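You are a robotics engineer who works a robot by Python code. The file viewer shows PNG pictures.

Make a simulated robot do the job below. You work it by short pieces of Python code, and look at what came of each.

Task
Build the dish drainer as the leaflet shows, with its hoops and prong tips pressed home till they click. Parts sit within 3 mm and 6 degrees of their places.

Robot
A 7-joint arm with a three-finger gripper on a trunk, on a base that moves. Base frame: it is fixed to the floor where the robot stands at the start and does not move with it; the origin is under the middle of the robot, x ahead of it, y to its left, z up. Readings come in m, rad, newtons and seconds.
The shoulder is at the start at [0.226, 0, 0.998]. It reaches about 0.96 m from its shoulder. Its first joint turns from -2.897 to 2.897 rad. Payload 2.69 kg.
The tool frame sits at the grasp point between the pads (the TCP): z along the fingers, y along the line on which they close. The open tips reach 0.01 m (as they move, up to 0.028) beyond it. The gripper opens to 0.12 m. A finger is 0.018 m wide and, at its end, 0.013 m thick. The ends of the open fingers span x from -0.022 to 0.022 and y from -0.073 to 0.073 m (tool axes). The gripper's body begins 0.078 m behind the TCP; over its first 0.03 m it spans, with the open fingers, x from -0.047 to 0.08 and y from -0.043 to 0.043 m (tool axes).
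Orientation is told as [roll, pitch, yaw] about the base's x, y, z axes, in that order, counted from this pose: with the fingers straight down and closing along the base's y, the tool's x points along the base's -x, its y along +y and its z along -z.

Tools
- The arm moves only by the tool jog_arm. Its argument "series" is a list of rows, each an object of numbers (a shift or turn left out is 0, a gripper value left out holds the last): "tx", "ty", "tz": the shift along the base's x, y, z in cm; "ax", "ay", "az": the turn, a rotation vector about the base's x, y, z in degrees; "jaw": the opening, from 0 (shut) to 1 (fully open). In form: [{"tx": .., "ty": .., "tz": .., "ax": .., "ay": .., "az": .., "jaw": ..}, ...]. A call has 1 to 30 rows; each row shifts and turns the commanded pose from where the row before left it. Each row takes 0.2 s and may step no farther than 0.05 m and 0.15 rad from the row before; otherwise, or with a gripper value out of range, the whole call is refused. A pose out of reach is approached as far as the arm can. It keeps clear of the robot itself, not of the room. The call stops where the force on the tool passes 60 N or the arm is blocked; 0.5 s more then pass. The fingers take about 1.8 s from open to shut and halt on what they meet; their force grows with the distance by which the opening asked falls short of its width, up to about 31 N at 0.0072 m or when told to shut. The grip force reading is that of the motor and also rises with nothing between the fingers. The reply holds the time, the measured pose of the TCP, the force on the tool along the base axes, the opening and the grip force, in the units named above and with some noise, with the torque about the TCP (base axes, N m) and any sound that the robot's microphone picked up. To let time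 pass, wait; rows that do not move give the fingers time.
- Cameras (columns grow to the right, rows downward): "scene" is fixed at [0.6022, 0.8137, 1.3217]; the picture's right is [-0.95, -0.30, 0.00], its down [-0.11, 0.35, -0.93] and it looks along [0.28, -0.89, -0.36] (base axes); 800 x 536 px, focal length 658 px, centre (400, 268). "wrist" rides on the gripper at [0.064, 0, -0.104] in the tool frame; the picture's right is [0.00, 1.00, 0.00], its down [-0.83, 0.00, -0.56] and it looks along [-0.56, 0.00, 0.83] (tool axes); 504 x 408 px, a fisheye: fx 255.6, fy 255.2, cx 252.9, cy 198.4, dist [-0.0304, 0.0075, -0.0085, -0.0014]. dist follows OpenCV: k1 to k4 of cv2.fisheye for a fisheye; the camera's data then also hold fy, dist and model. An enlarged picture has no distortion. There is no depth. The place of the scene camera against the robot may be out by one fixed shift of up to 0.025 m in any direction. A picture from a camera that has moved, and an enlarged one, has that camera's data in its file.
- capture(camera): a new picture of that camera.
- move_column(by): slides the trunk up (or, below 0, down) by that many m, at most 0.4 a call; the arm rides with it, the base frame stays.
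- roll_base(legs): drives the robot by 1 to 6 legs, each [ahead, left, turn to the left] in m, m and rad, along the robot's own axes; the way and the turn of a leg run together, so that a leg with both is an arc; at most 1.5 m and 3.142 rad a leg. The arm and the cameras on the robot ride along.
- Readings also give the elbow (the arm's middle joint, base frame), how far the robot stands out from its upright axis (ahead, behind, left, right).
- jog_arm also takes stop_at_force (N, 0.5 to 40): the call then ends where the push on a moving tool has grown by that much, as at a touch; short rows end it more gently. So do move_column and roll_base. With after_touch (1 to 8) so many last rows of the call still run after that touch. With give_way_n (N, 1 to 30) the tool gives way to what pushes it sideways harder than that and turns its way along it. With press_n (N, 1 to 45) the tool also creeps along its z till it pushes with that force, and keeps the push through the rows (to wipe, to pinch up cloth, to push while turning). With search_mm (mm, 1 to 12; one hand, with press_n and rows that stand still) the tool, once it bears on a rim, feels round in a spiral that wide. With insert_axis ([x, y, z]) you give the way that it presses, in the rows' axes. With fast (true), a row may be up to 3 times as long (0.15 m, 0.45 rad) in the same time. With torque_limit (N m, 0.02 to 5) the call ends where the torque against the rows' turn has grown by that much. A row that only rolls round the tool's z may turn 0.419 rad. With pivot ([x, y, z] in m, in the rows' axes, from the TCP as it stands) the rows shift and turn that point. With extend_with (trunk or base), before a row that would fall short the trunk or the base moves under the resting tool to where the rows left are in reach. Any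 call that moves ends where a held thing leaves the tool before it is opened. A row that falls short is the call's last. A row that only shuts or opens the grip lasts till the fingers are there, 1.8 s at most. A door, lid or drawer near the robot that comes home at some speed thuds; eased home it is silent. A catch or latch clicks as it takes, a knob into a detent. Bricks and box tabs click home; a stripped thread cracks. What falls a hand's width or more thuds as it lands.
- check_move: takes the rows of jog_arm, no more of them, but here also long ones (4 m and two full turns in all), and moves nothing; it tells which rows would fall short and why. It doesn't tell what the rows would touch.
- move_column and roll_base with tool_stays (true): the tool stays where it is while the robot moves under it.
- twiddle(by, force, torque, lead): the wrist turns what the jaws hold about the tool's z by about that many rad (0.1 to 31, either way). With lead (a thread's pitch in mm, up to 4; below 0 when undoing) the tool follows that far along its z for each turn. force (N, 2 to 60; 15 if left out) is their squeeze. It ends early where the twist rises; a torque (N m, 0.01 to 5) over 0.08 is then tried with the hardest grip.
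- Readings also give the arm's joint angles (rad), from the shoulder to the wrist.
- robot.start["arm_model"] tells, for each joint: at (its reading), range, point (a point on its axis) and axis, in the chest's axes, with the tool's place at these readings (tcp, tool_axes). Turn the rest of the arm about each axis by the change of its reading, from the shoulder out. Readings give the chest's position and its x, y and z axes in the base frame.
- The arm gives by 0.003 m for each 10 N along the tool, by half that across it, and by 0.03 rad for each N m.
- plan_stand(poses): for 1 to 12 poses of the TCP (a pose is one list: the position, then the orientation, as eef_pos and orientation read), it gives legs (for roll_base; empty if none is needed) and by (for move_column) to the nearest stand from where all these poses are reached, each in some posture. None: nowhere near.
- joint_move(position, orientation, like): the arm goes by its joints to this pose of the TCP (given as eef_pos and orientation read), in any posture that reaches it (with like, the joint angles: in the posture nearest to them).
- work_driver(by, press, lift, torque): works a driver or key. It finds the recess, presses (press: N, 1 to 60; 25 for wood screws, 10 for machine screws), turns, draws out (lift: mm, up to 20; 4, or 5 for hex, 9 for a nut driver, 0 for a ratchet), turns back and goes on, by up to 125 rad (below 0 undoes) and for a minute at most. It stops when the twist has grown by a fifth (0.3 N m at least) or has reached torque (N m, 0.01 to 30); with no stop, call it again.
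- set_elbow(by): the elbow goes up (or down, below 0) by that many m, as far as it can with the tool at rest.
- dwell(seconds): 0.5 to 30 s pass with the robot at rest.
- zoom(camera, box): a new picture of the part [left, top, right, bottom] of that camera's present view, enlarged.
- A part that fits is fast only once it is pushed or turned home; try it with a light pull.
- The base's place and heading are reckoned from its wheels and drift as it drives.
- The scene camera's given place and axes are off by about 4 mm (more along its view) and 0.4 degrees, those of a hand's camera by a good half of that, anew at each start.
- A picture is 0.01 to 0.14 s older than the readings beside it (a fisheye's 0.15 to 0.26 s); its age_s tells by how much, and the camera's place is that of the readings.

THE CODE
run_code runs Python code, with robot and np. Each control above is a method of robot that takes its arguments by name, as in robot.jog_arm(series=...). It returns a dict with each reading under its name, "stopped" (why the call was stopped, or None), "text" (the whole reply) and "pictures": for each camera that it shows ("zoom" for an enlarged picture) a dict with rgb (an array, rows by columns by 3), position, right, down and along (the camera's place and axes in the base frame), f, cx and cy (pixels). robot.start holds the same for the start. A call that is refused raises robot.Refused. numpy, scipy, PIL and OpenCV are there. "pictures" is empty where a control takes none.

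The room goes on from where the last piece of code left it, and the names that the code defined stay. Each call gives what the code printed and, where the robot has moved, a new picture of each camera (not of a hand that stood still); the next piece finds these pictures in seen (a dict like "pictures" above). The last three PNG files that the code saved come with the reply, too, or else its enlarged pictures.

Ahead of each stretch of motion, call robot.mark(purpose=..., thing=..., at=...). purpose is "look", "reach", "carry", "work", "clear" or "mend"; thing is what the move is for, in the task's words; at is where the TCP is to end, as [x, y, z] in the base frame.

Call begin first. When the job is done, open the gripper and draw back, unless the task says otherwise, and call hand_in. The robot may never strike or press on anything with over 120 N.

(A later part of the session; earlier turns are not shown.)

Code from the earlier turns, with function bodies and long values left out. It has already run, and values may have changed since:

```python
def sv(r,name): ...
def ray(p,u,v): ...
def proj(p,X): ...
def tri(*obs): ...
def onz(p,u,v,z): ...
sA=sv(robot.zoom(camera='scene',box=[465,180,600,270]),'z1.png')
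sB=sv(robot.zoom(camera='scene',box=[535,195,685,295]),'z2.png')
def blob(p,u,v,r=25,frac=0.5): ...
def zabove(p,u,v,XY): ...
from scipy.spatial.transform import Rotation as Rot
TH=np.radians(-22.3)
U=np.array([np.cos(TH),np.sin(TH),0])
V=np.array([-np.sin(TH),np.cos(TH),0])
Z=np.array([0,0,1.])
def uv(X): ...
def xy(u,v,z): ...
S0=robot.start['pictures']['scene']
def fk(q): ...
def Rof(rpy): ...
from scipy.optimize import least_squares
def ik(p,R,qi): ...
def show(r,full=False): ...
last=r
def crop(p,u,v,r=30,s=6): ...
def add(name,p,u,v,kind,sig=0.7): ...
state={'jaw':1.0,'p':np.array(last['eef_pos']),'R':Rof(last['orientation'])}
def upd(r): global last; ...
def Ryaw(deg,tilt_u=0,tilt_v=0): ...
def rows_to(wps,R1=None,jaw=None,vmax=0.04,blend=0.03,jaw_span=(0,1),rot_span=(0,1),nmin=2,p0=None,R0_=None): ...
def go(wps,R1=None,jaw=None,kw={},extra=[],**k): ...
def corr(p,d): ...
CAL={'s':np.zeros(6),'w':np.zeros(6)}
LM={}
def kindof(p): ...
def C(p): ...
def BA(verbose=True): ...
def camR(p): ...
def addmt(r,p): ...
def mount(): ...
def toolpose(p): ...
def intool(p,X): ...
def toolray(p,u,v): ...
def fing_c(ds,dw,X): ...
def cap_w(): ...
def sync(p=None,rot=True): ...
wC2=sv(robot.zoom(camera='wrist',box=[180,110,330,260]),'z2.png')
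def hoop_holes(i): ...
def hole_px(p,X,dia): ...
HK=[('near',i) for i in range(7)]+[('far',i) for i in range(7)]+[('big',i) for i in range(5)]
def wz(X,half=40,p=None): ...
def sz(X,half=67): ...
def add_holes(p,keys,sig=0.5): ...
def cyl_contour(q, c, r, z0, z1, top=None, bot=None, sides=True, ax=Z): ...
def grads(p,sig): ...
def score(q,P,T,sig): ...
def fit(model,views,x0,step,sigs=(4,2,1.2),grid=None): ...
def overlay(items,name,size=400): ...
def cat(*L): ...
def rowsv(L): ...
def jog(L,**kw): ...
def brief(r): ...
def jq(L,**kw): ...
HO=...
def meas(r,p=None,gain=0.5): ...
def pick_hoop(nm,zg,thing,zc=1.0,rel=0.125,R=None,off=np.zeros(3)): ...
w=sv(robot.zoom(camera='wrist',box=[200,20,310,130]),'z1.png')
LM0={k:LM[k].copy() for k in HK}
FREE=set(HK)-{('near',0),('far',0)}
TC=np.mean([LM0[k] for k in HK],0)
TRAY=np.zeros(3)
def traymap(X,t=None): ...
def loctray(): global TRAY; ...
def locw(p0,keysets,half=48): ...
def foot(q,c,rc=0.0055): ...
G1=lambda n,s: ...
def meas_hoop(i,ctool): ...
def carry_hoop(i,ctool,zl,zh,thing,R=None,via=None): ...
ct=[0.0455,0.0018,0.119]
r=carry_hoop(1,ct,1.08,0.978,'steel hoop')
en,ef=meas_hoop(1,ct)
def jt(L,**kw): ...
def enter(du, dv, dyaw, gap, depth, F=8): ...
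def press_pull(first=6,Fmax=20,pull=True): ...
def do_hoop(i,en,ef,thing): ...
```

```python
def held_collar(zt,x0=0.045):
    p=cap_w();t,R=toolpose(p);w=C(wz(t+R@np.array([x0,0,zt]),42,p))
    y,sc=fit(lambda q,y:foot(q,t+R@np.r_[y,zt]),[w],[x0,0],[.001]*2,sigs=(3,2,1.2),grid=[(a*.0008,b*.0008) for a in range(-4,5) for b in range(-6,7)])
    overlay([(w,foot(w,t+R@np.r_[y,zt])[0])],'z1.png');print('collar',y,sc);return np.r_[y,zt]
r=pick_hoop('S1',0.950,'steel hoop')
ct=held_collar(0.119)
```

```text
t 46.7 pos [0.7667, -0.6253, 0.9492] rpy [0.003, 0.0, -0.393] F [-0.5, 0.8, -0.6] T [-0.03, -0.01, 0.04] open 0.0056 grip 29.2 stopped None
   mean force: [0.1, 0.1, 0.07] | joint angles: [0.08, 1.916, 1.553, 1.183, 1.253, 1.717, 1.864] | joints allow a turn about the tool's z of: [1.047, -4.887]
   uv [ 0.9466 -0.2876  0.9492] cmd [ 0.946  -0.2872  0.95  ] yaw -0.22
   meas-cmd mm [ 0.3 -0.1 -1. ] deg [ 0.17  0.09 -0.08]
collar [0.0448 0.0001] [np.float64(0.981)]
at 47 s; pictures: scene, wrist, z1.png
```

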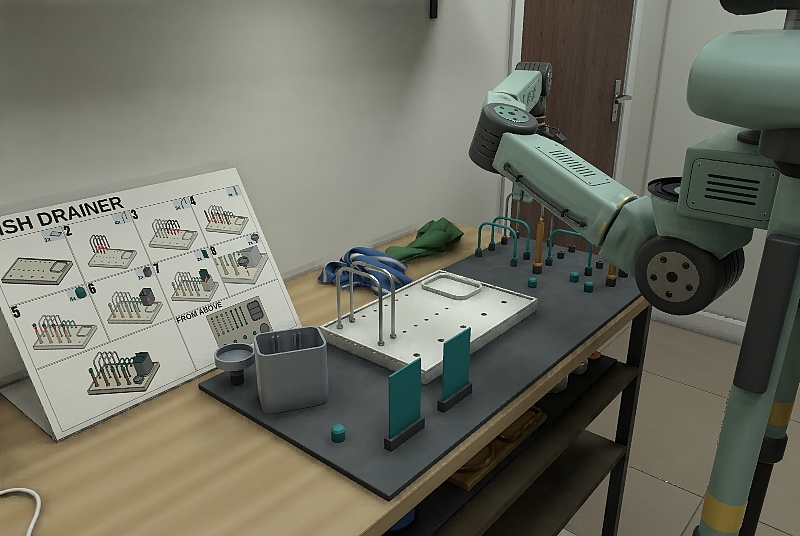

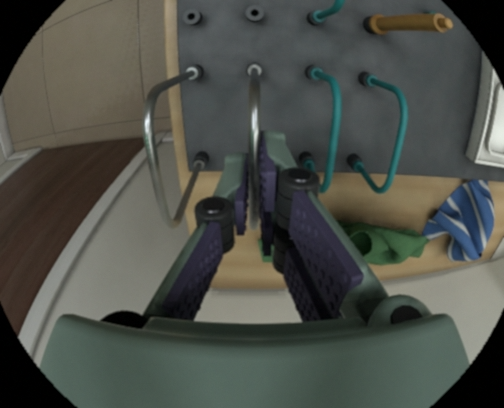

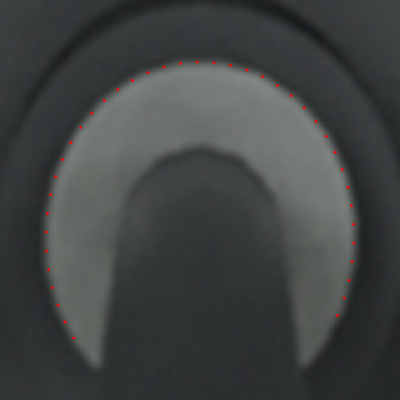

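```python
def near_foot(nm,p=None):
    p=cap_w() if p is None else p
    x0=xy(HO[nm][0]-0.045,HO[nm][1],0.8300);w=C(wz(x0,42,p))
    y,sc=fit(lambda q,y:cyl_contour(q,np.r_[y,0.83],0.0055,-0.004,0,top=[(-180,180)],sides=False),[w],x0[:2],[.001]*2,sigs=(3,2,1.2),grid=[(a*.0007,b*.0007) for a in range(-3,4) for b in range(-3,4)])
    X=np.r_[y,0.83];print(nm,'rel to plan mm',np.round(uv(X-x0)*1000,1),'cam-state',np.round(uv(toolpose(p)[0]-state['p'])*1000,1),sc);return w,X
ov=[near_foot(n) for n in('S2','T2','T1')]
overlay([(w,cyl_contour(w,X,0.0055,-0.004,0,top=[(-180,180)],sides=False)[0]) for w,X in ov],'z3.png')
r=carry_hoop(2,ct,1.055,0.977,'steel hoop',via=xy(0.935,-0.08,1.055));meas(r,gain=0.3)
en,ef=meas_hoop(2,ct)
```

```text
S2 rel to plan mm [-0.3  0.7  0. ] cam-state [-0.2  0.3 -0.7] [np.float64(0.794)]
T2 rel to plan mm [-1.1  0.9  0. ] cam-state [-0.2  0.3 -0.7] [np.float64(0.707)]
T1 rel to plan mm [-0.9  1.1  0. ] cam-state [-0.2  0.3 -0.7] [np.float64(0.69)]
t 50.5 pos [0.9284, -0.1188, 0.9794] rpy [0.0, 0.006, -0.394] F [-0.9, -0.4, -0.5] T [-0.04, 0.01, -0.01] open 0.0056 grip 29.7 stopped None
   joint angles: [-1.283, 1.873, 1.237, 1.824, 1.183, 1.805, 2.515] | joints allow a turn about the tool's z of: [0.524, -1.047]
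   uv [0.904  0.2424 0.9794] cmd [0.9034 0.2418 0.977 ] yaw -0.27
   meas-cmd mm [1.1 0.8 2. ] deg [ 0.05  0.27 -0.06]
tray n 17 shift mm [-1.1   0.51] deg 0.312 med res 0.04
locw n 9 d [-0.6  -0.37  0.07  1.61 -2.24  1.32] maxres 0.24
score [np.float64(0.655), np.float64(0.857)] [np.float64(0.703)] err near [ 0.63 -0.29 26.78] far [ 0.67 -0.68 26.48] yaw err deg -0.25 in tool [ 0.0455 -0.0012  0.1184]
at 51 s; pictures: scene, wrist, z3.png, z1.png
```

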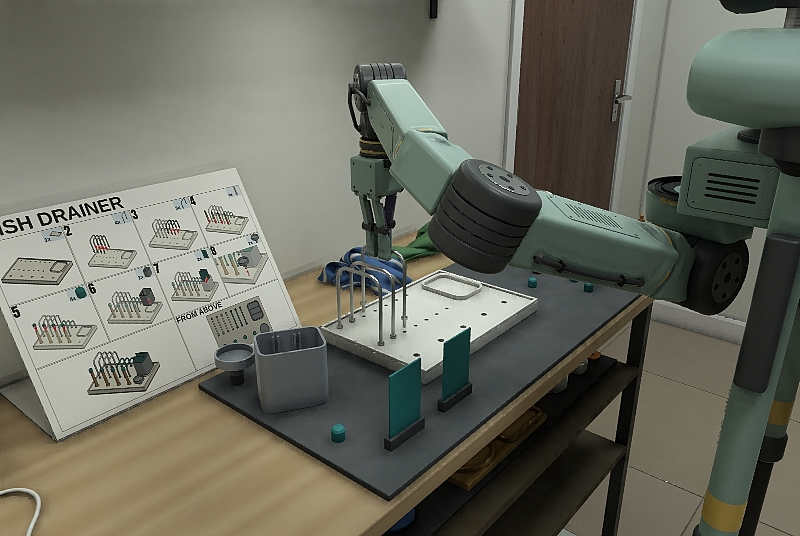

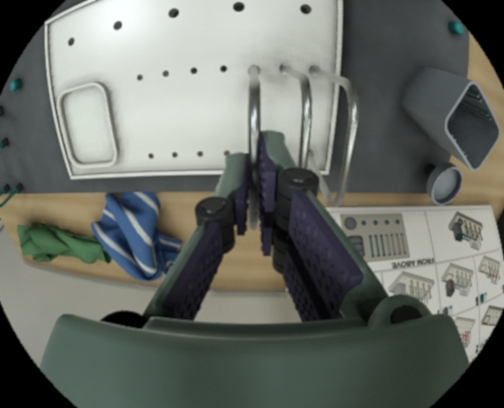

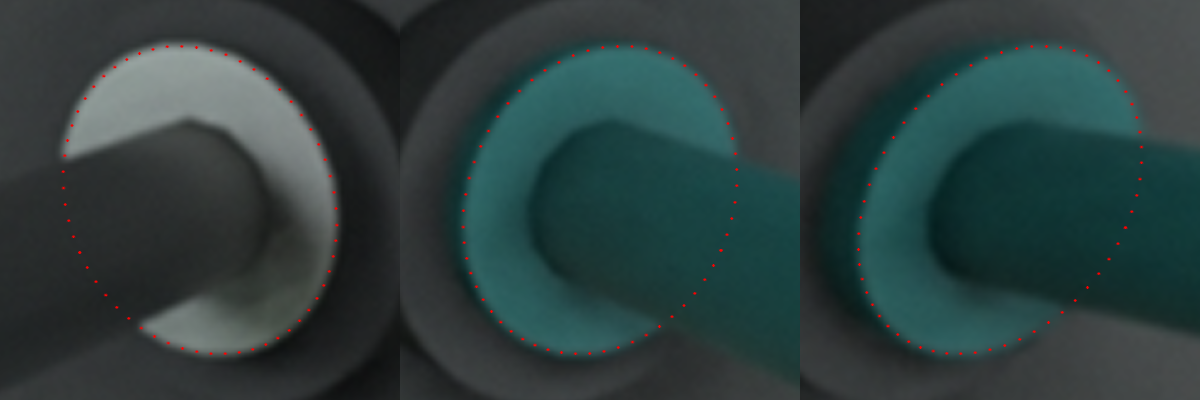

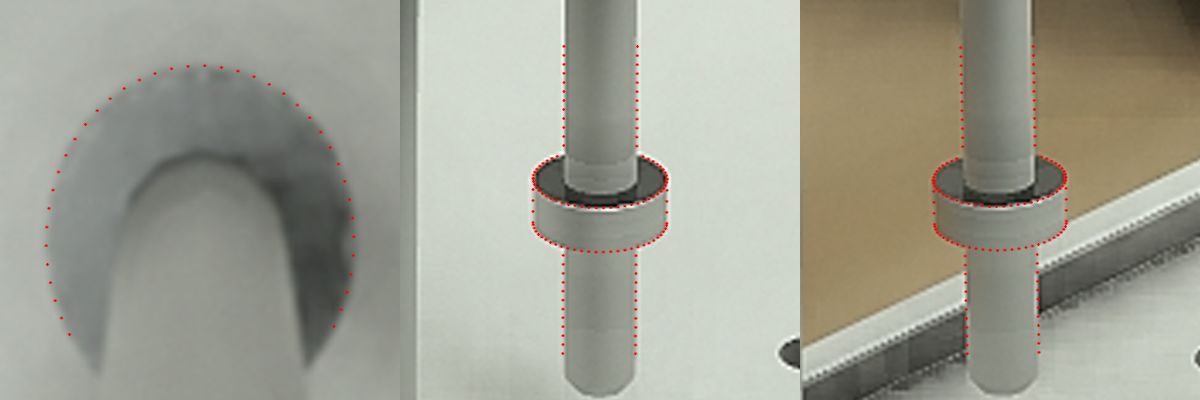

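```python
HO['S2']=(0.9458,-0.3408);HO['T2']=(0.946,-0.2324);HO['T1']=(0.9462,-0.1783)
ok=do_hoop(2,en,ef,'steel hoop')
```

```text
t 52.7 z 0.9557 uv [0.9041 0.2436] F [-0.5  0.5  3.6] Finst [-0.3, 0.7, 3.6] T [-0.01  0.04  0.01] open 0.0056 ['heard: snap'] None
t 53.8 z 0.9539 uv [0.9043 0.2417] F [ 1.3 -3.4 13.9] Finst [-0.1, -3.6, 13.9] T [-0.02  0.07  0.01] open 0.0056 [] None
t 54.3 z 0.9537 uv [0.9044 0.2416] F [ 0.1 -2.1 18.5] Finst [-0.7, -2.0, 18.5] T [-0.04  0.09  0.02] open 0.0056 [] None
t 54.8 z 0.954 uv [0.9042 0.242 ] F [-1.1 -0.5 21. ] Finst [-1.2, -0.1, 21.0] T [ 0.01  0.04 -0.01] open 0.0056 [] None
NO SNAP
z2.png (536, 800, 3)
ok False
at 55 s; pictures: scene, wrist, z2.png
```

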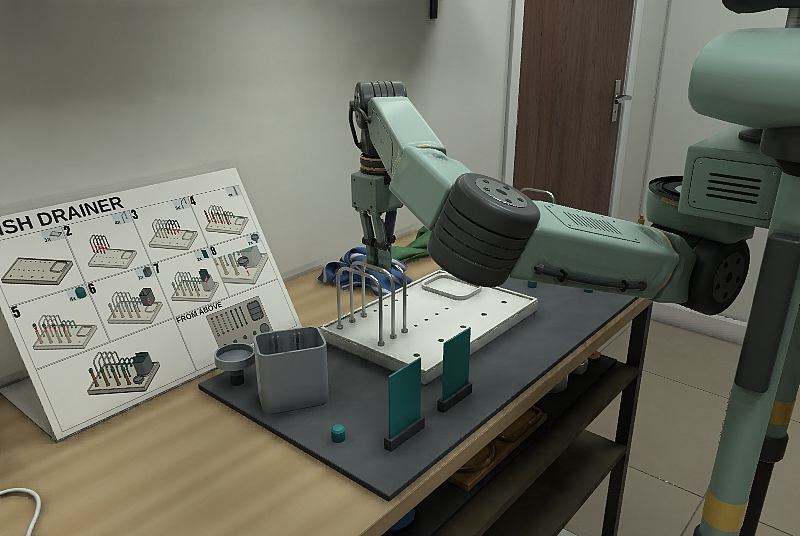

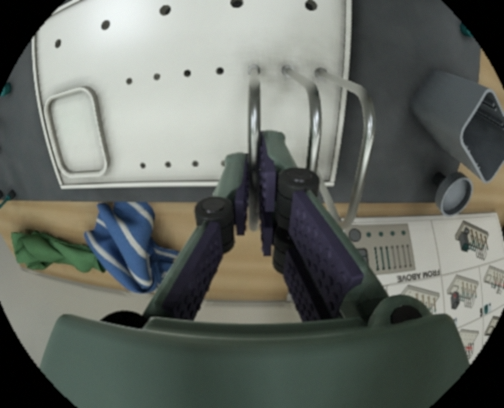

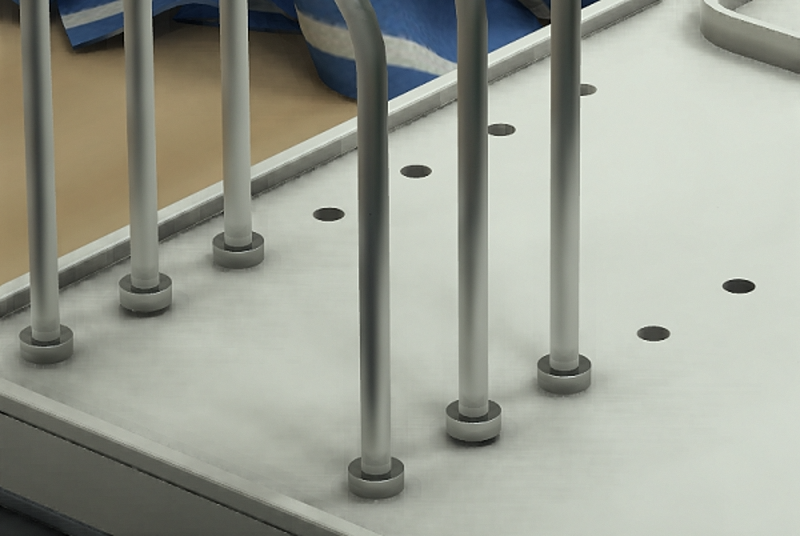

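```python
def collar(q,c): return cat(cyl_contour(q,c,0.003,0.003,0.012),cyl_contour(q,c,0.0055,-0.004,0,top=[(-140,140)],bot=[(-85,85)]))
def seat_check(idx,name='z1.png',rows=('near','far')):
    it=[]
    for side in rows:
        for i in idx:
            x0=LM[side,i]+0.004*Z;q=C(sz(x0[None],half=67))
            e1=np.cross(Z,x0-q['position']);e1/=np.linalg.norm(e1)
            y,sc=fit(lambda q,y:collar(q,x0+y[0]*e1+y[1]*Z),[q],[0,0],[.001]*2,sigs=(2,1.2),grid=[(a*.0004,b*.0004) for a in range(-2,3) for b in range(-2,7)])
            print(side,i,'side,up mm',np.round(y*1000,2),sc);it.append((q,collar(q,x0+y[0]*e1+y[1]*Z)[0]))
    overlay(it,name,300)
loctray();seat_check([0,1,2])
```

```text
tray n 15 shift mm [-1.25  0.71] deg 0.342 med res 0.04
near 0 side,up mm [-0.02  0.27] [np.float64(0.827)]
near 1 side,up mm [-0.25  1.32] [np.float64(0.852)]
near 2 side,up mm [0.04 0.21] [np.float64(0.899)]
far 0 side,up mm [-0.03  0.33] [np.float64(0.767)]
far 1 side,up mm [-0.41  1.3 ] [np.float64(0.783)]
far 2 side,up mm [-0.09  0.28] [np.float64(0.837)]
at 55 s; pictures: z1.png
```

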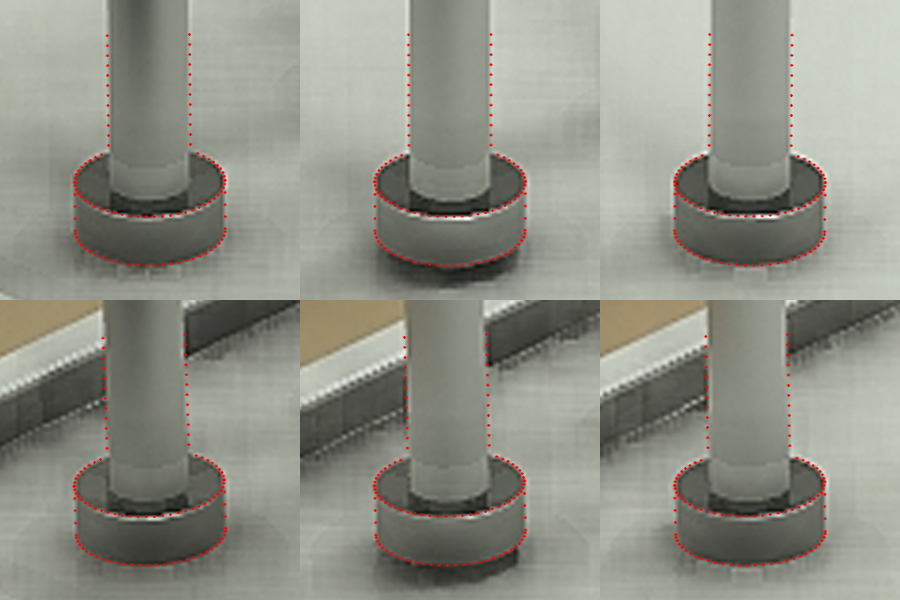

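```python
SOUNDS=[]
_upd=upd
def upd(r):
    for l in r['text'].split('\n'):
        if l.startswith('heard'): SOUNDS.append((r['time_s'],l));print('   >>>',r['time_s'],l)
    return _upd(r)
def light_pull(r):
    f=r['wrist_force'][2]
    if f>4:
        d=(f-2.0)/3.2;n=int(np.ceil(d/2));r=jt([(0,0,d/n)]*n+[(0,0,0)]);f=r['wrist_force'][2]
    if f>-1.2:
        r=jt([(0,0,0.5)]*int(max(f,0)/1.6)+[(0,0,0.3)]*10,stop_at_force=float(max(f+1.5,1.5)))
    return r
r=light_pull(last)
seat_check([2])
```

```text
t 55.9 z 0.9537 uv [0.9041 0.2421] F [ 0.2 -0.6  5. ] Finst [0.0, -0.6, 5.0] T [-0.01 -0.18  0.03] open 0.0056 [] None
t 56.7 z 0.9521 uv [0.9046 0.2431] F [ 0.6 -0.6 -1.6] Finst [0.3, -0.8, -1.6] T [ 0.03 -0.04  0.04] open 0.0056 [] stopped in row 1: the force on the tool changed by as much as was asked; the commanded pose now lies on the row's line, as far along as the tool got
near 2 side,up mm [-0.02  0.12] [np.float64(0.876)]
far 2 side,up mm [-0.13  0.15] [np.float64(0.834)]
at 57 s; pictures: scene, wrist, z1.png
```

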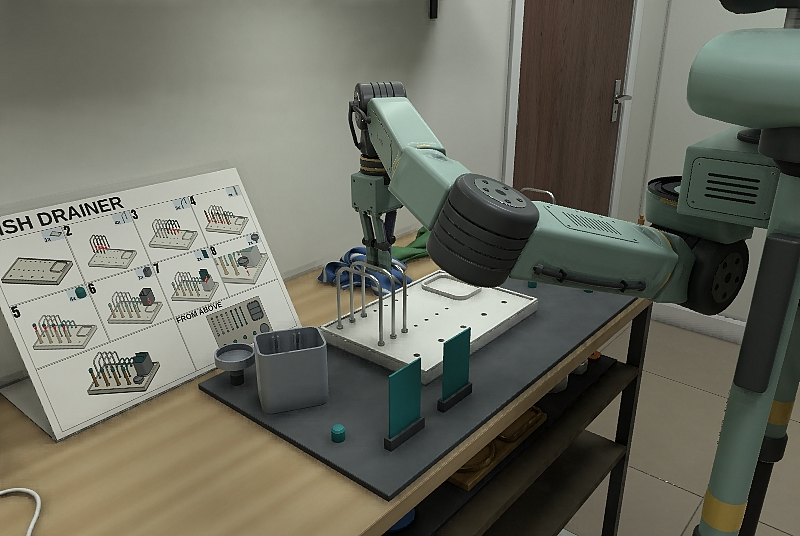

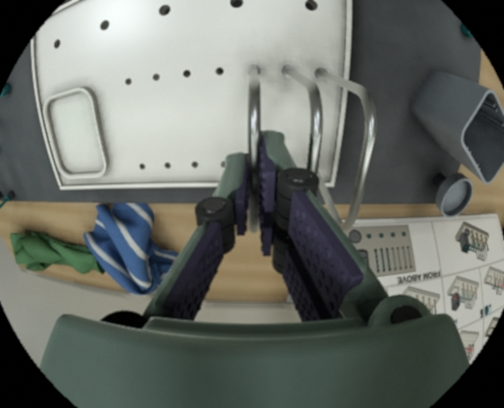

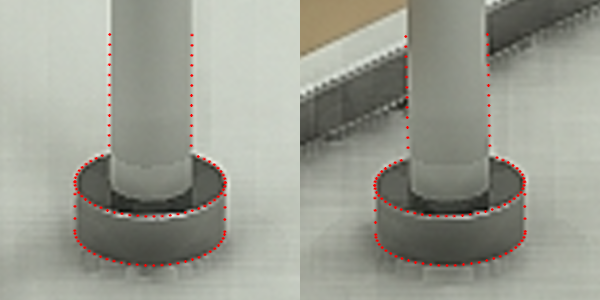

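```python
def release(jaw,dz=-0.6):
    p0=state['p'];r=jt([(0,0,dz),(0,0,0,None,jaw)]);state['jaw']=jaw;return r
robot.mark(purpose='clear',thing='steel hoop',at=list(state['p']+0.03*Z))
r=release(0.125)
print(uv(state['p']));state['p']=xy(0.9041,0.2424,0.9528)
p0=state['p'];g=p0+(LM['near',1]-LM['near',2]);g[2]=0.9555
robot.mark(purpose='mend',thing='steel hoop',at=list(g))
r=go([np.r_[p0[:2],0.992],np.r_[g[:2],0.992],g],Ryaw(0.1),blend=0.012,vmax=0.018,extra=[{},{'jaw':0.0}])
meas(r);seat_check([0,1,2])
```

```text
t 57.4 z 0.9517 uv [0.9055 0.2426] F [-0.6  0.2  1.1] Finst [-0.5, 0.4, 1.1] T [-0.02  0.   -0.04] open 0.0148 [] None
[0.903  0.2426 0.9521]
t 60.0 pos [0.9409, -0.0915, 0.9543] rpy [-0.006, 0.0, -0.39] F [-0.1, 0.2, 0.1] T [0.0, 0.01, 0.03] open 0.0056 grip 29.6 stopped None
   mean force: [0.15, -0.1, -0.13] | joint angles: [-1.33, 1.813, 1.262, 1.826, 1.246, 1.792, 2.578] | joints allow a turn about the tool's z of: [0.349, -1.571]
   uv [0.9053 0.2724 0.9543] cmd [0.9041 0.2714 0.9555] yaw -0.05
   meas-cmd mm [ 0.8  1.2 -1.4] deg [-0.35 -0.06 -0.19]
near 0 side,up mm [-0.15  0.11] [np.float64(0.84)]
near 1 side,up mm [-0.38  1.2 ] [np.float64(0.848)]
near 2 side,up mm [-0.01  0.06] [np.float64(0.879)]
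far 0 side,up mm [-0.08  0.14] [np.float64(0.806)]
far 1 side,up mm [-0.47  1.24] [np.float64(0.778)]
far 2 side,up mm [-0.11  0.08] [np.float64(0.842)]
at 60 s; pictures: scene, wrist, z1.png
```

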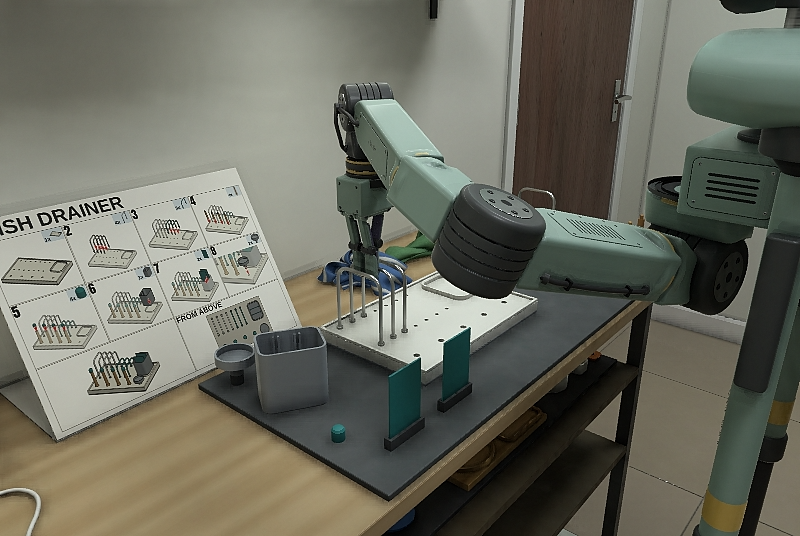

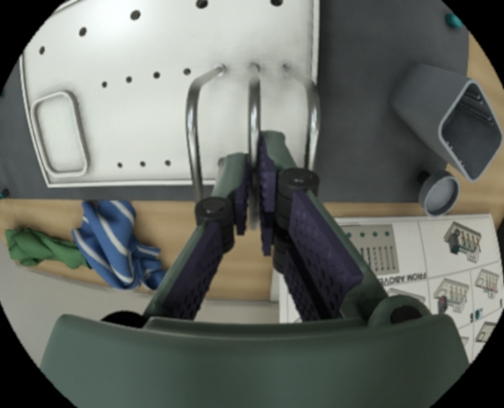

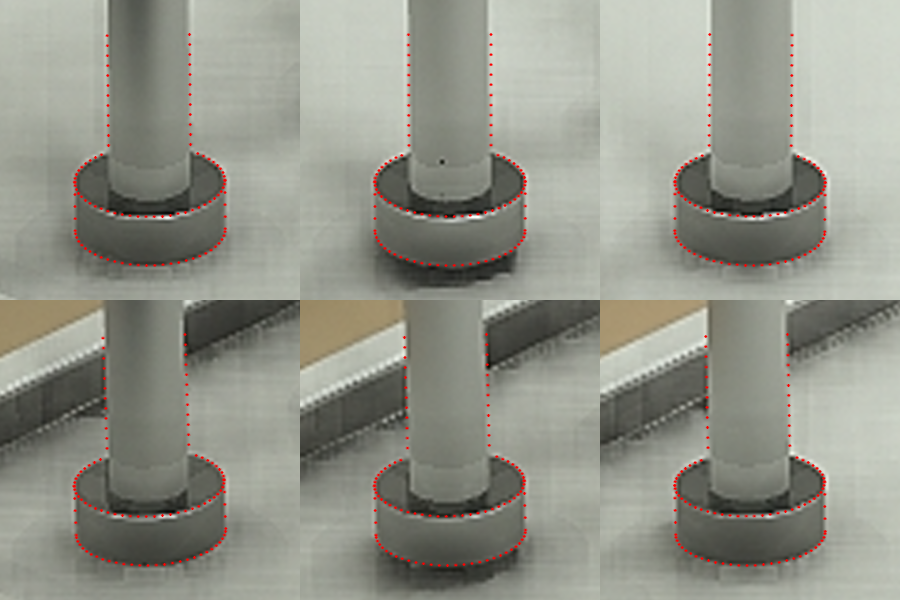

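```python
n0=len(SOUNDS)
r=jt([(0,0,-1.5)]*4+[(0,0,0)])
print(SOUNDS[n0:]);seat_check([1])
```

```text
>>> 61.1 heard: snap
t 61.1 z 0.9524 uv [0.9052 0.2722] F [ 4.2 -0.   9. ] Finst [3.9, -1.6, 9.0] T [-0.01  0.07 -0.01] open 0.0056 ['heard: snap'] None
[(61.1, 'heard: snap')]
near 1 side,up mm [-0.02 -0.21] [np.float64(0.864)]
far 1 side,up mm [-0.13 -0.22] [np.float64(0.803)]
at 61 s; pictures: scene, wrist, z1.png
```

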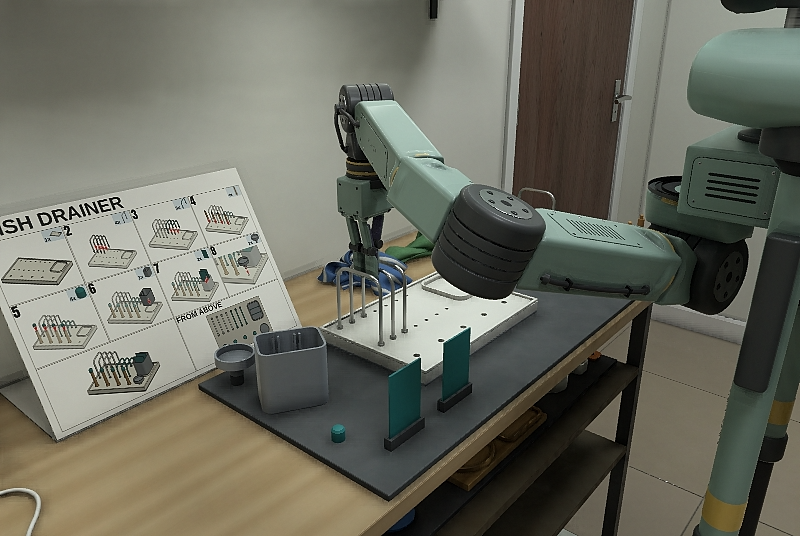

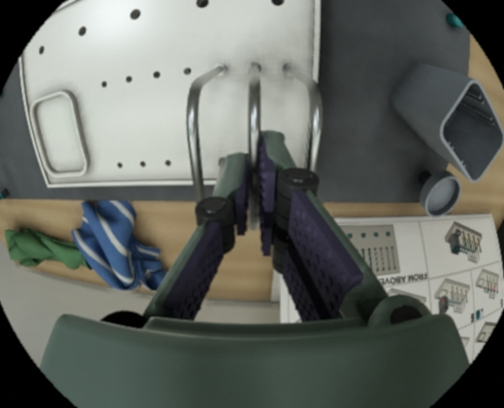

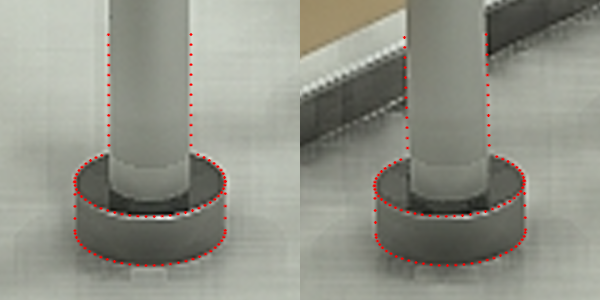

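```python
def light_pull(r):
    f=r['wrist_force'][2]
    if f>12:
        d=(f-8)/3.2;n=int(np.ceil(d/2));r=jt([(0,0,d/n)]*n+[(0,0,0)]);f=r['wrist_force'][2]
    if f>-1.2:
        r=jt([(0,0,0.8)]*int(max(f-3,0)/3.2)+[(0,0,0.35)]*12,stop_at_force=float(max(f+1.0,1.5)))
    return r
def pick_hoop(nm,zg,thing,zc=1.0,R=None,off=np.zeros(3)):
    R=Ryaw(-0.15) if R is None else R
    p0=state['p'];g=xy(*HO[nm],zg)+off
    wps=[np.r_[p0[:2],zc+0.01],np.r_[g[:2],zc+0.01],g]
    rows=rows_to(wps,R,0.25,blend=[0.02,0.03],vmax=0.045,jaw_span=(0.2,1))
    ck=robot.check_move(series=rows[:30])['text']
    if 'every row' not in ck: print(ck);return
    robot.mark(purpose='reach',thing=thing,at=list(g))
    r=go(wps,R,0.25,blend=[0.02,0.03],vmax=0.045,jaw_span=(0.2,1),extra=[{},{'jaw':0.0}])
    meas(r);return r
n0=len(SOUNDS)
robot.mark(purpose='work',thing='steel hoop',at=list(state['p']+0.003*Z))
r=light_pull(last)
if len(SOUNDS)==n0:
    robot.mark(purpose='clear',thing='steel hoop',at=list(state['p']+0.04*Z))
    r=release(0.125)
if len(SOUNDS)==n0:
    r=pick_hoop('S2',0.950,'steel hoop')
    loctray();seat_check([0,1,2],'z2.png')
    ct=held_collar(0.119)
```

```text
t 63.9 z 0.9528 uv [0.9049 0.2722] F [ 4.7 -1.   0.7] Finst [4.0, -2.7, 0.7] T [-0.01 -0.06 -0.01] open 0.0056 [] None
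t 64.6 z 0.9534 uv [0.9028 0.2736] F [0.4 0.7 1.7] Finst [0.6, 0.5, 1.7] T [-0.01  0.04  0.02] open 0.0148 [] None
t 69.7 pos [0.7461, -0.6728, 0.9492] rpy [0.001, 0.001, -0.391] F [0.4, -0.1, -0.7] T [-0.01, 0.02, -0.01] open 0.0054 grip 28.4 stopped None
   mean force: [-0.03, 0.18, 0.0] | joint angles: [0.258, 1.895, 1.587, 0.976, 1.292, 1.738, 1.895] | joints allow a turn about the tool's z of: [1.047, -5.061]
   uv [ 0.9456 -0.3394  0.9492] cmd [ 0.9458 -0.3408  0.95  ] yaw -0.1
   meas-cmd mm [ 0.5  1.  -0.6] deg [ 0.08 -0.01  0.02]
tray n 15 shift mm [-1.54  0.89] deg 0.411 med res 0.06
near 0 side,up mm [-0.05  0.28] [np.float64(0.884)]
near 1 side,up mm [0.04 0.14] [np.float64(0.871)]
near 2 side,up mm [0.03 0.21] [np.float64(0.877)]
far 0 side,up mm [-0.05  0.29] [np.float64(0.84)]
far 1 side,up mm [-0.11  0.25] [np.float64(0.837)]
far 2 side,up mm [-0.11  0.25] [np.float64(0.856)]
collar [ 0.0441 -0.0005] [np.float64(0.981)]
at 70 s; pictures: scene, wrist, z2.png, z1.png
```

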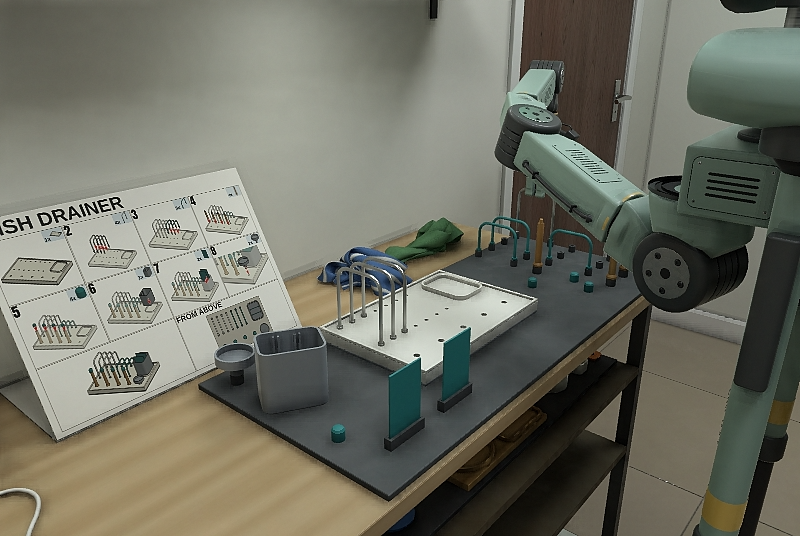

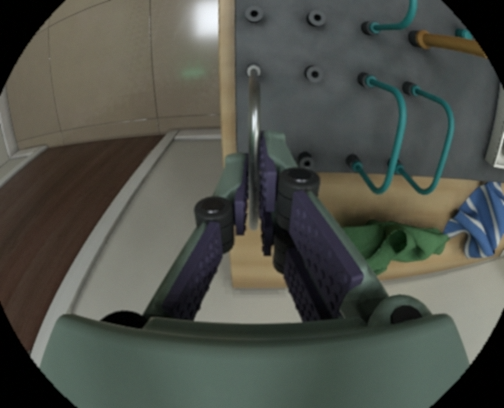

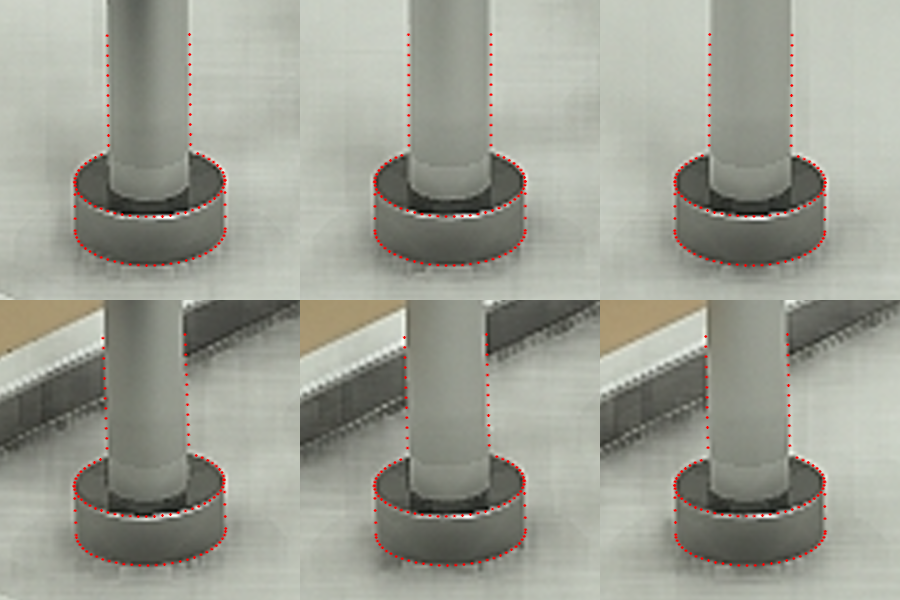

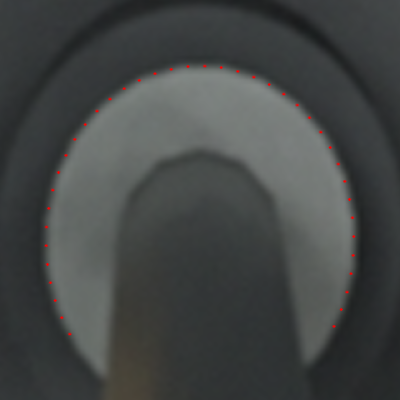

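```python
r=carry_hoop(3,ct,1.05,0.976,'steel hoop',via=xy(0.935,-0.10,1.052),R=Ryaw(0.1))
if r:
    meas(r,gain=0.3);en,ef=meas_hoop(3,ct)
```

```text
t 73.4 pos [0.9155, -0.144, 0.976] rpy [-0.001, 0.001, -0.391] F [0.2, 0.6, -0.3] T [0.0, -0.02, 0.02] open 0.0054 grip 29.8 stopped None
   joint angles: [-1.246, 1.864, 1.225, 1.868, 1.18, 1.799, 2.433] | joints allow a turn about the tool's z of: [0.524, -1.222]
   uv [0.9017 0.2142 0.976 ] cmd [0.902  0.2141 0.976 ] yaw -0.1
   meas-cmd mm [-0.3  0.2 -0.1] deg [ 0.01  0.01 -0.26]
tray n 15 shift mm [-1.51  0.86] deg 0.409 med res 0.05
locw n 9 d [-1.55  2.55 -3.96  0.91  0.02 -1.37] maxres 0.47
score [np.float64(0.566), np.float64(0.807)] [np.float64(0.686)] err near [ 0.05 -0.83 24.93] far [ 0.11 -0.63 24.94] yaw err deg 0.12 in tool [ 0.0438 -0.0022  0.1171]
at 73 s; pictures: scene, wrist, z1.png
```

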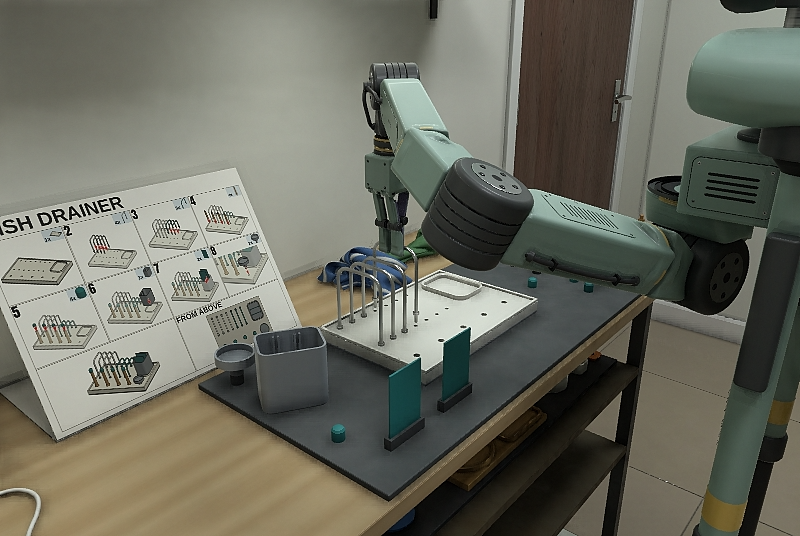

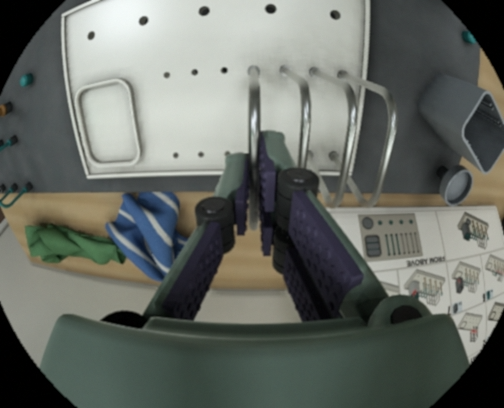

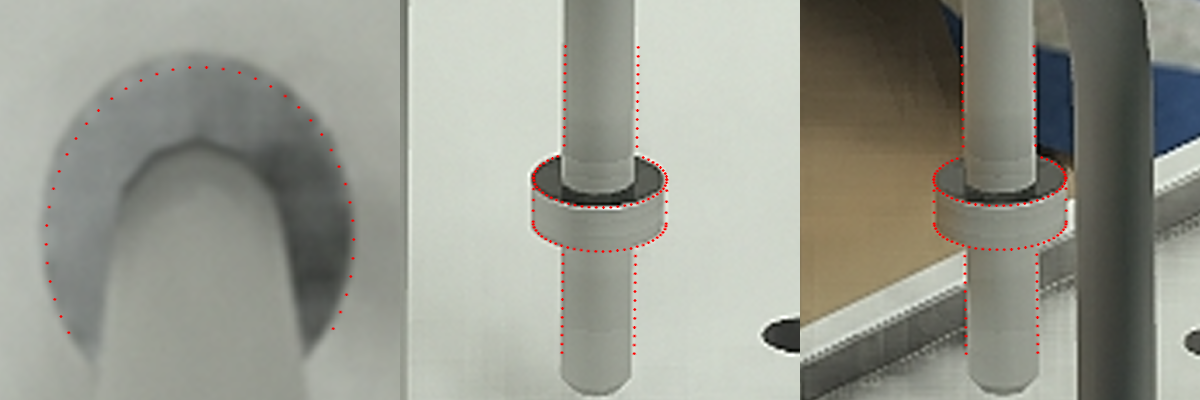

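```python
r=upd(robot.dwell(seconds=0.5));meas(r,gain=0.3);en,ef=meas_hoop(3,ct)
```

```text
meas-cmd mm [ 0.1 -0.2  0.1] deg [ 0.07  0.01 -0.17]
tray n 15 shift mm [-1.51  0.86] deg 0.409 med res 0.06
locw n 9 d [-0.07 -0.23  0.31  0.74  0.86 -0.47] maxres 0.43
score [np.float64(0.618), np.float64(0.816)] [np.float64(0.736)] err near [-0.19  0.37 23.69] far [-0.13 -0.06 23.5 ] yaw err deg -0.27 in tool [ 0.0443 -0.0006  0.1186]
at 74 s; pictures: scene, wrist, z1.png
```

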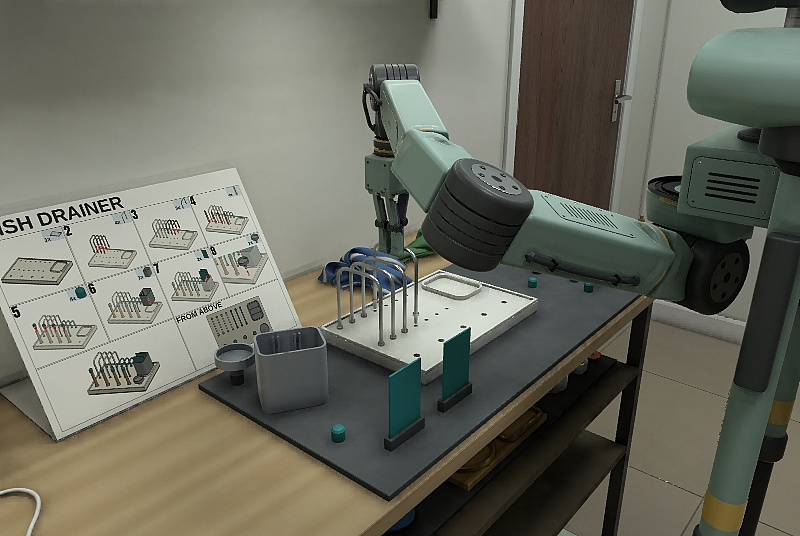

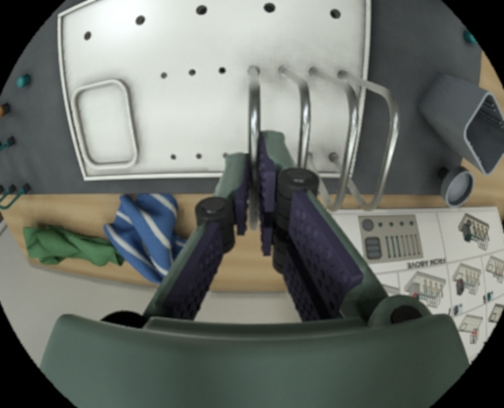

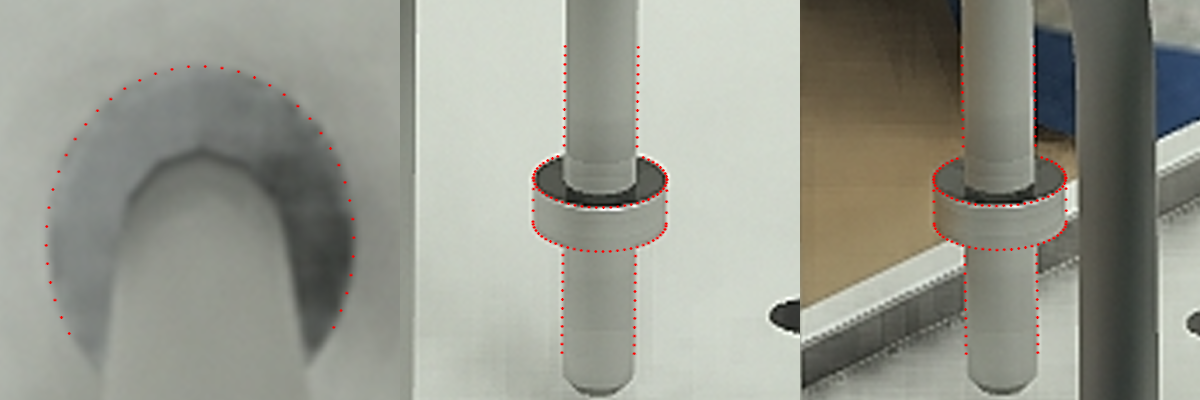

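```python
def light_pull(r):
    f=r['wrist_force'][2]
    if f>13:
        d=(f-8)/3.2;n=int(np.ceil(d/2));r=jt([(0,0,d/n)]*n+[(0,0,0)]);f=r['wrist_force'][2]
    if f>-1.2:
        r=jt([(0,0,0.8)]*int(max(f-2,0)/2.4)+[(0,0,0.4)]*14,stop_at_force=float(max(f+1.5,1.5)))
    return r
def heard(n0,word): return any(word in s[1] for s in SOUNDS[n0:])
def press_home(n0,first=5,Fmax=19):
    r=last
    if heard(n0,'snap'): first=3
    r=jt([(0,0,-first/3)]*3+[(0,0,0)])
    for i in range(5):
        if heard(n0,'snap') or r['wrist_force'][2]>Fmax: break
        r=jt([(0,0,-1.25)]*2+[(0,0,0)])
    return r,heard(n0,'snap')
def do_hoop(i,en,ef,thing):
    e=(en+ef)/2;dy=-np.degrees((ef[1]-en[1])/90);n0=len(SOUNDS)
    robot.mark(purpose='work',thing=thing,at=list(state['p']-Z*(e[2]-4)/1000))
    r=enter(-e[0],-e[1],dy*0.7 if abs(dy)>0.15 else 0,e[2]-18.5,13.5)
    ok=False
    if not r['stopped'] or heard(n0,'snap'):
        r,ok=press_home(n0)
        if ok: r=light_pull(r);ok=not heard(n0,'pop')
    FREE.discard(('near',i));FREE.discard(('far',i))
    loctray();seat_check([i],'z2.png');print('ok',ok);return ok
ok=do_hoop(3,en,ef,'steel hoop')
for nm,px,x in [('L knuckle c',(120,323),0.0105),('L knuckle out',(60,335),0.0105),('R knuckle c',(393,227),0.0235),('R knuckle out',(459,240),0.0235),('L tip out',(157,168),0.009),('R tip out',(348,95),0.022),('L prox out',(0,455),0.009),('R prox out',(504,365),0.022)]:
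    o,d=toolray(wC2,*px);print(nm,o+d*(x-o[0])/d[0])
print('teal bar z',[zabove(C(p),*px,xy(*HO[n],0))[2] for p,px,n in[(sA,(200,273),'T1'),(sA,(280,237),'T2'),(sB,(200,206),'T3')]],'steel',[zabove(C(p),*px,xy(*HO[n],0))[2] for p,px,n in[(sA,(430,63),'S2'),(sB,(340,33),'S4')]])
```

```text
t 76.1 z 0.9559 uv [0.9029 0.215 ] F [-0.3  0.6  1.2] Finst [0.0, 0.7, 1.2] T [-0.    0.03  0.  ] open 0.0054 [] None
   >>> 77.0 heard: snap
t 77.0 z 0.9549 uv [0.902  0.2138] F [ 1.4 -0.5 12.3] Finst [1.1, -1.0, 12.3] T [ 0.01  0.09 -0.03] open 0.0054 ['heard: snap'] None
   >>> 80.8 heard: pop
t 80.8 z 0.9608 uv [0.9026 0.2147] F [-1.3 -1.  -0.6] Finst [-1.6, -0.4, -0.6] T [-0.01 -0.   -0.02] open 0.0054 ['heard: pop'] None
tray n 12 shift mm [-1.9  1.3] deg 0.473 med res 0.07
near 3 side,up mm [0.35 1.5 ] [np.float64(0.537)]
far 3 side,up mm [-1.82 -0.06] [np.float64(0.5)]
ok False
L knuckle c [ 0.0105 -0.0152 -0.0293]
L knuckle out [ 0.0105 -0.0216 -0.0317]
R knuckle c [ 0.0235  0.015  -0.0297]
R knuckle out [ 0.0235  0.0214 -0.0325]
L tip out [ 0.009  -0.0153  0.0171]
R tip out [0.022  0.0151 0.0158]
L prox out [ 0.009  -0.0242 -0.0491]
R prox out [ 0.022   0.0212 -0.0513]
teal bar z [np.float64(0.8922711275980912), np.float64(0.8929526766519365), np.float64(0.8924920030181873)] steel [np.float64(0.9369873832853244), np.float64(0.9381626699654222)]
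at 81 s; pictures: scene, wrist, z2.png
```

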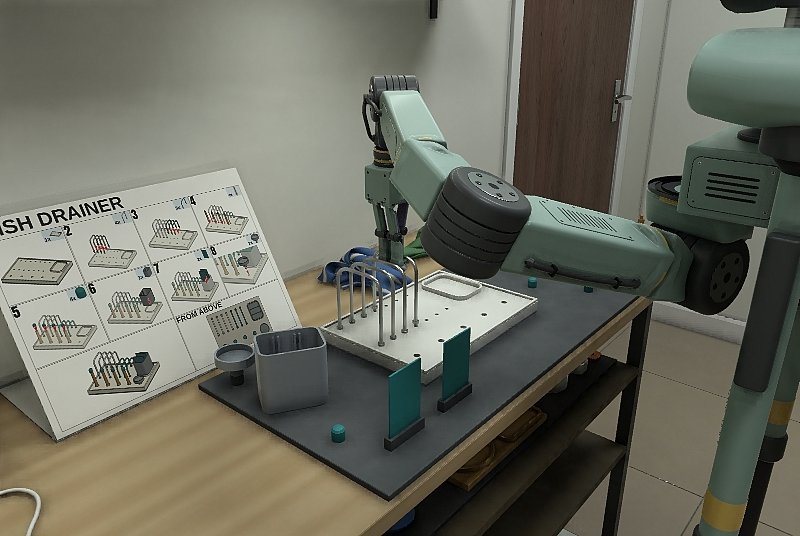

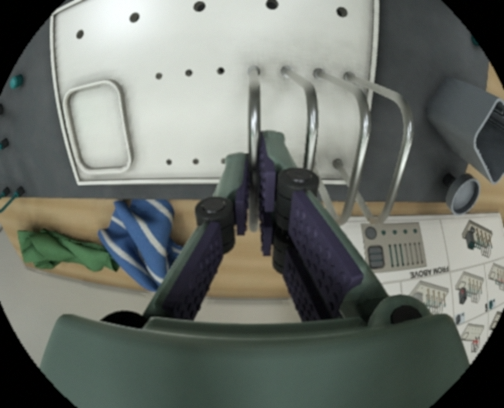

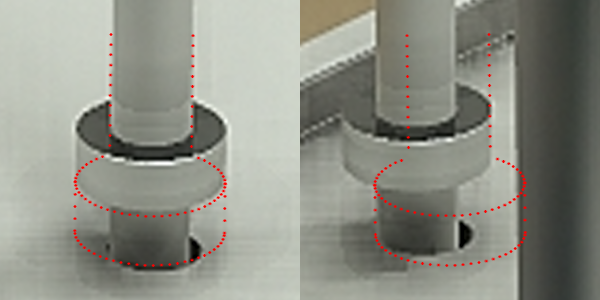

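```python
Z2=[(0,0,0)]*2
def fz(r): return r.get('mean force',r['wrist_force'])[2]
def light_pull(r):
    n0=len(SOUNDS)
    for i in range(5):
        f=r['wrist_force'][2]*0.5+fz(r)*0.5
        if f<-1.0 or heard(n0,'pop'): break
        d=(f-1.0)/3.6 if f>4 else float(np.clip((f+1.6)/3.6,0.35,1.0))
        n=int(np.ceil(d/2));r=jt([(0,0,d/n)]*n+Z2)
    return r
def press_home(n0,first=4.5,Fmax=19):
    if heard(n0,'snap'): first=2.4
    r=jt([(0,0,-first/3)]*3+Z2)
    for i in range(5):
        if heard(n0,'snap') or r['wrist_force'][2]>Fmax: break
        r=jt([(0,0,-1.25)]*2+Z2)
    return r,heard(n0,'snap')
n0=len(SOUNDS)
robot.mark(purpose='mend',thing='steel hoop',at=list(state['p']-0.006*Z))
r=jt([(0,0,-2.5)]*2+[(0,0,-1.5)]*3+Z2)
if not heard(n0,'snap'): r,ok=press_home(n0,2.4)
robot.mark(purpose='work',thing='steel hoop',at=list(state['p']+0.003*Z))
if heard(n0,'snap'): r=light_pull(r)
loctray();seat_check([0,1,2,3],'z2.png',rows=('near',))
```

```text
>>> 82.3 heard: snap
t 82.3 z 0.9538 uv [0.9026 0.2148] F [1.2 0.4 9.6] Finst [0.8, 0.8, 9.6] T [ 0.    0.08 -0.01] open 0.0054 ['heard: snap'] None
t 83.2 z 0.9541 uv [0.9025 0.2148] F [0.7 0.1 4.9] Finst [-0.5, 0.3, 4.9] T [-0.03  0.01 -0.01] open 0.0054 [] None
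t 84.0 z 0.9533 uv [0.9027 0.2148] F [ 0.5 -0.1 -0.7] Finst [1.1, -0.6, -5.1] T [-0.   -0.02 -0.02] open 0.0054 [] None
tray n 12 shift mm [-1.76  1.05] deg 0.48 med res 0.08
near 0 side,up mm [-0.05  0.34] [np.float64(0.834)]
near 1 side,up mm [0.04 0.21] [np.float64(0.843)]
near 2 side,up mm [0.03 0.26] [np.float64(0.859)]
near 3 side,up mm [-0.15  0.34] [np.float64(0.883)]
at 85 s; pictures: scene, wrist, z2.png
```

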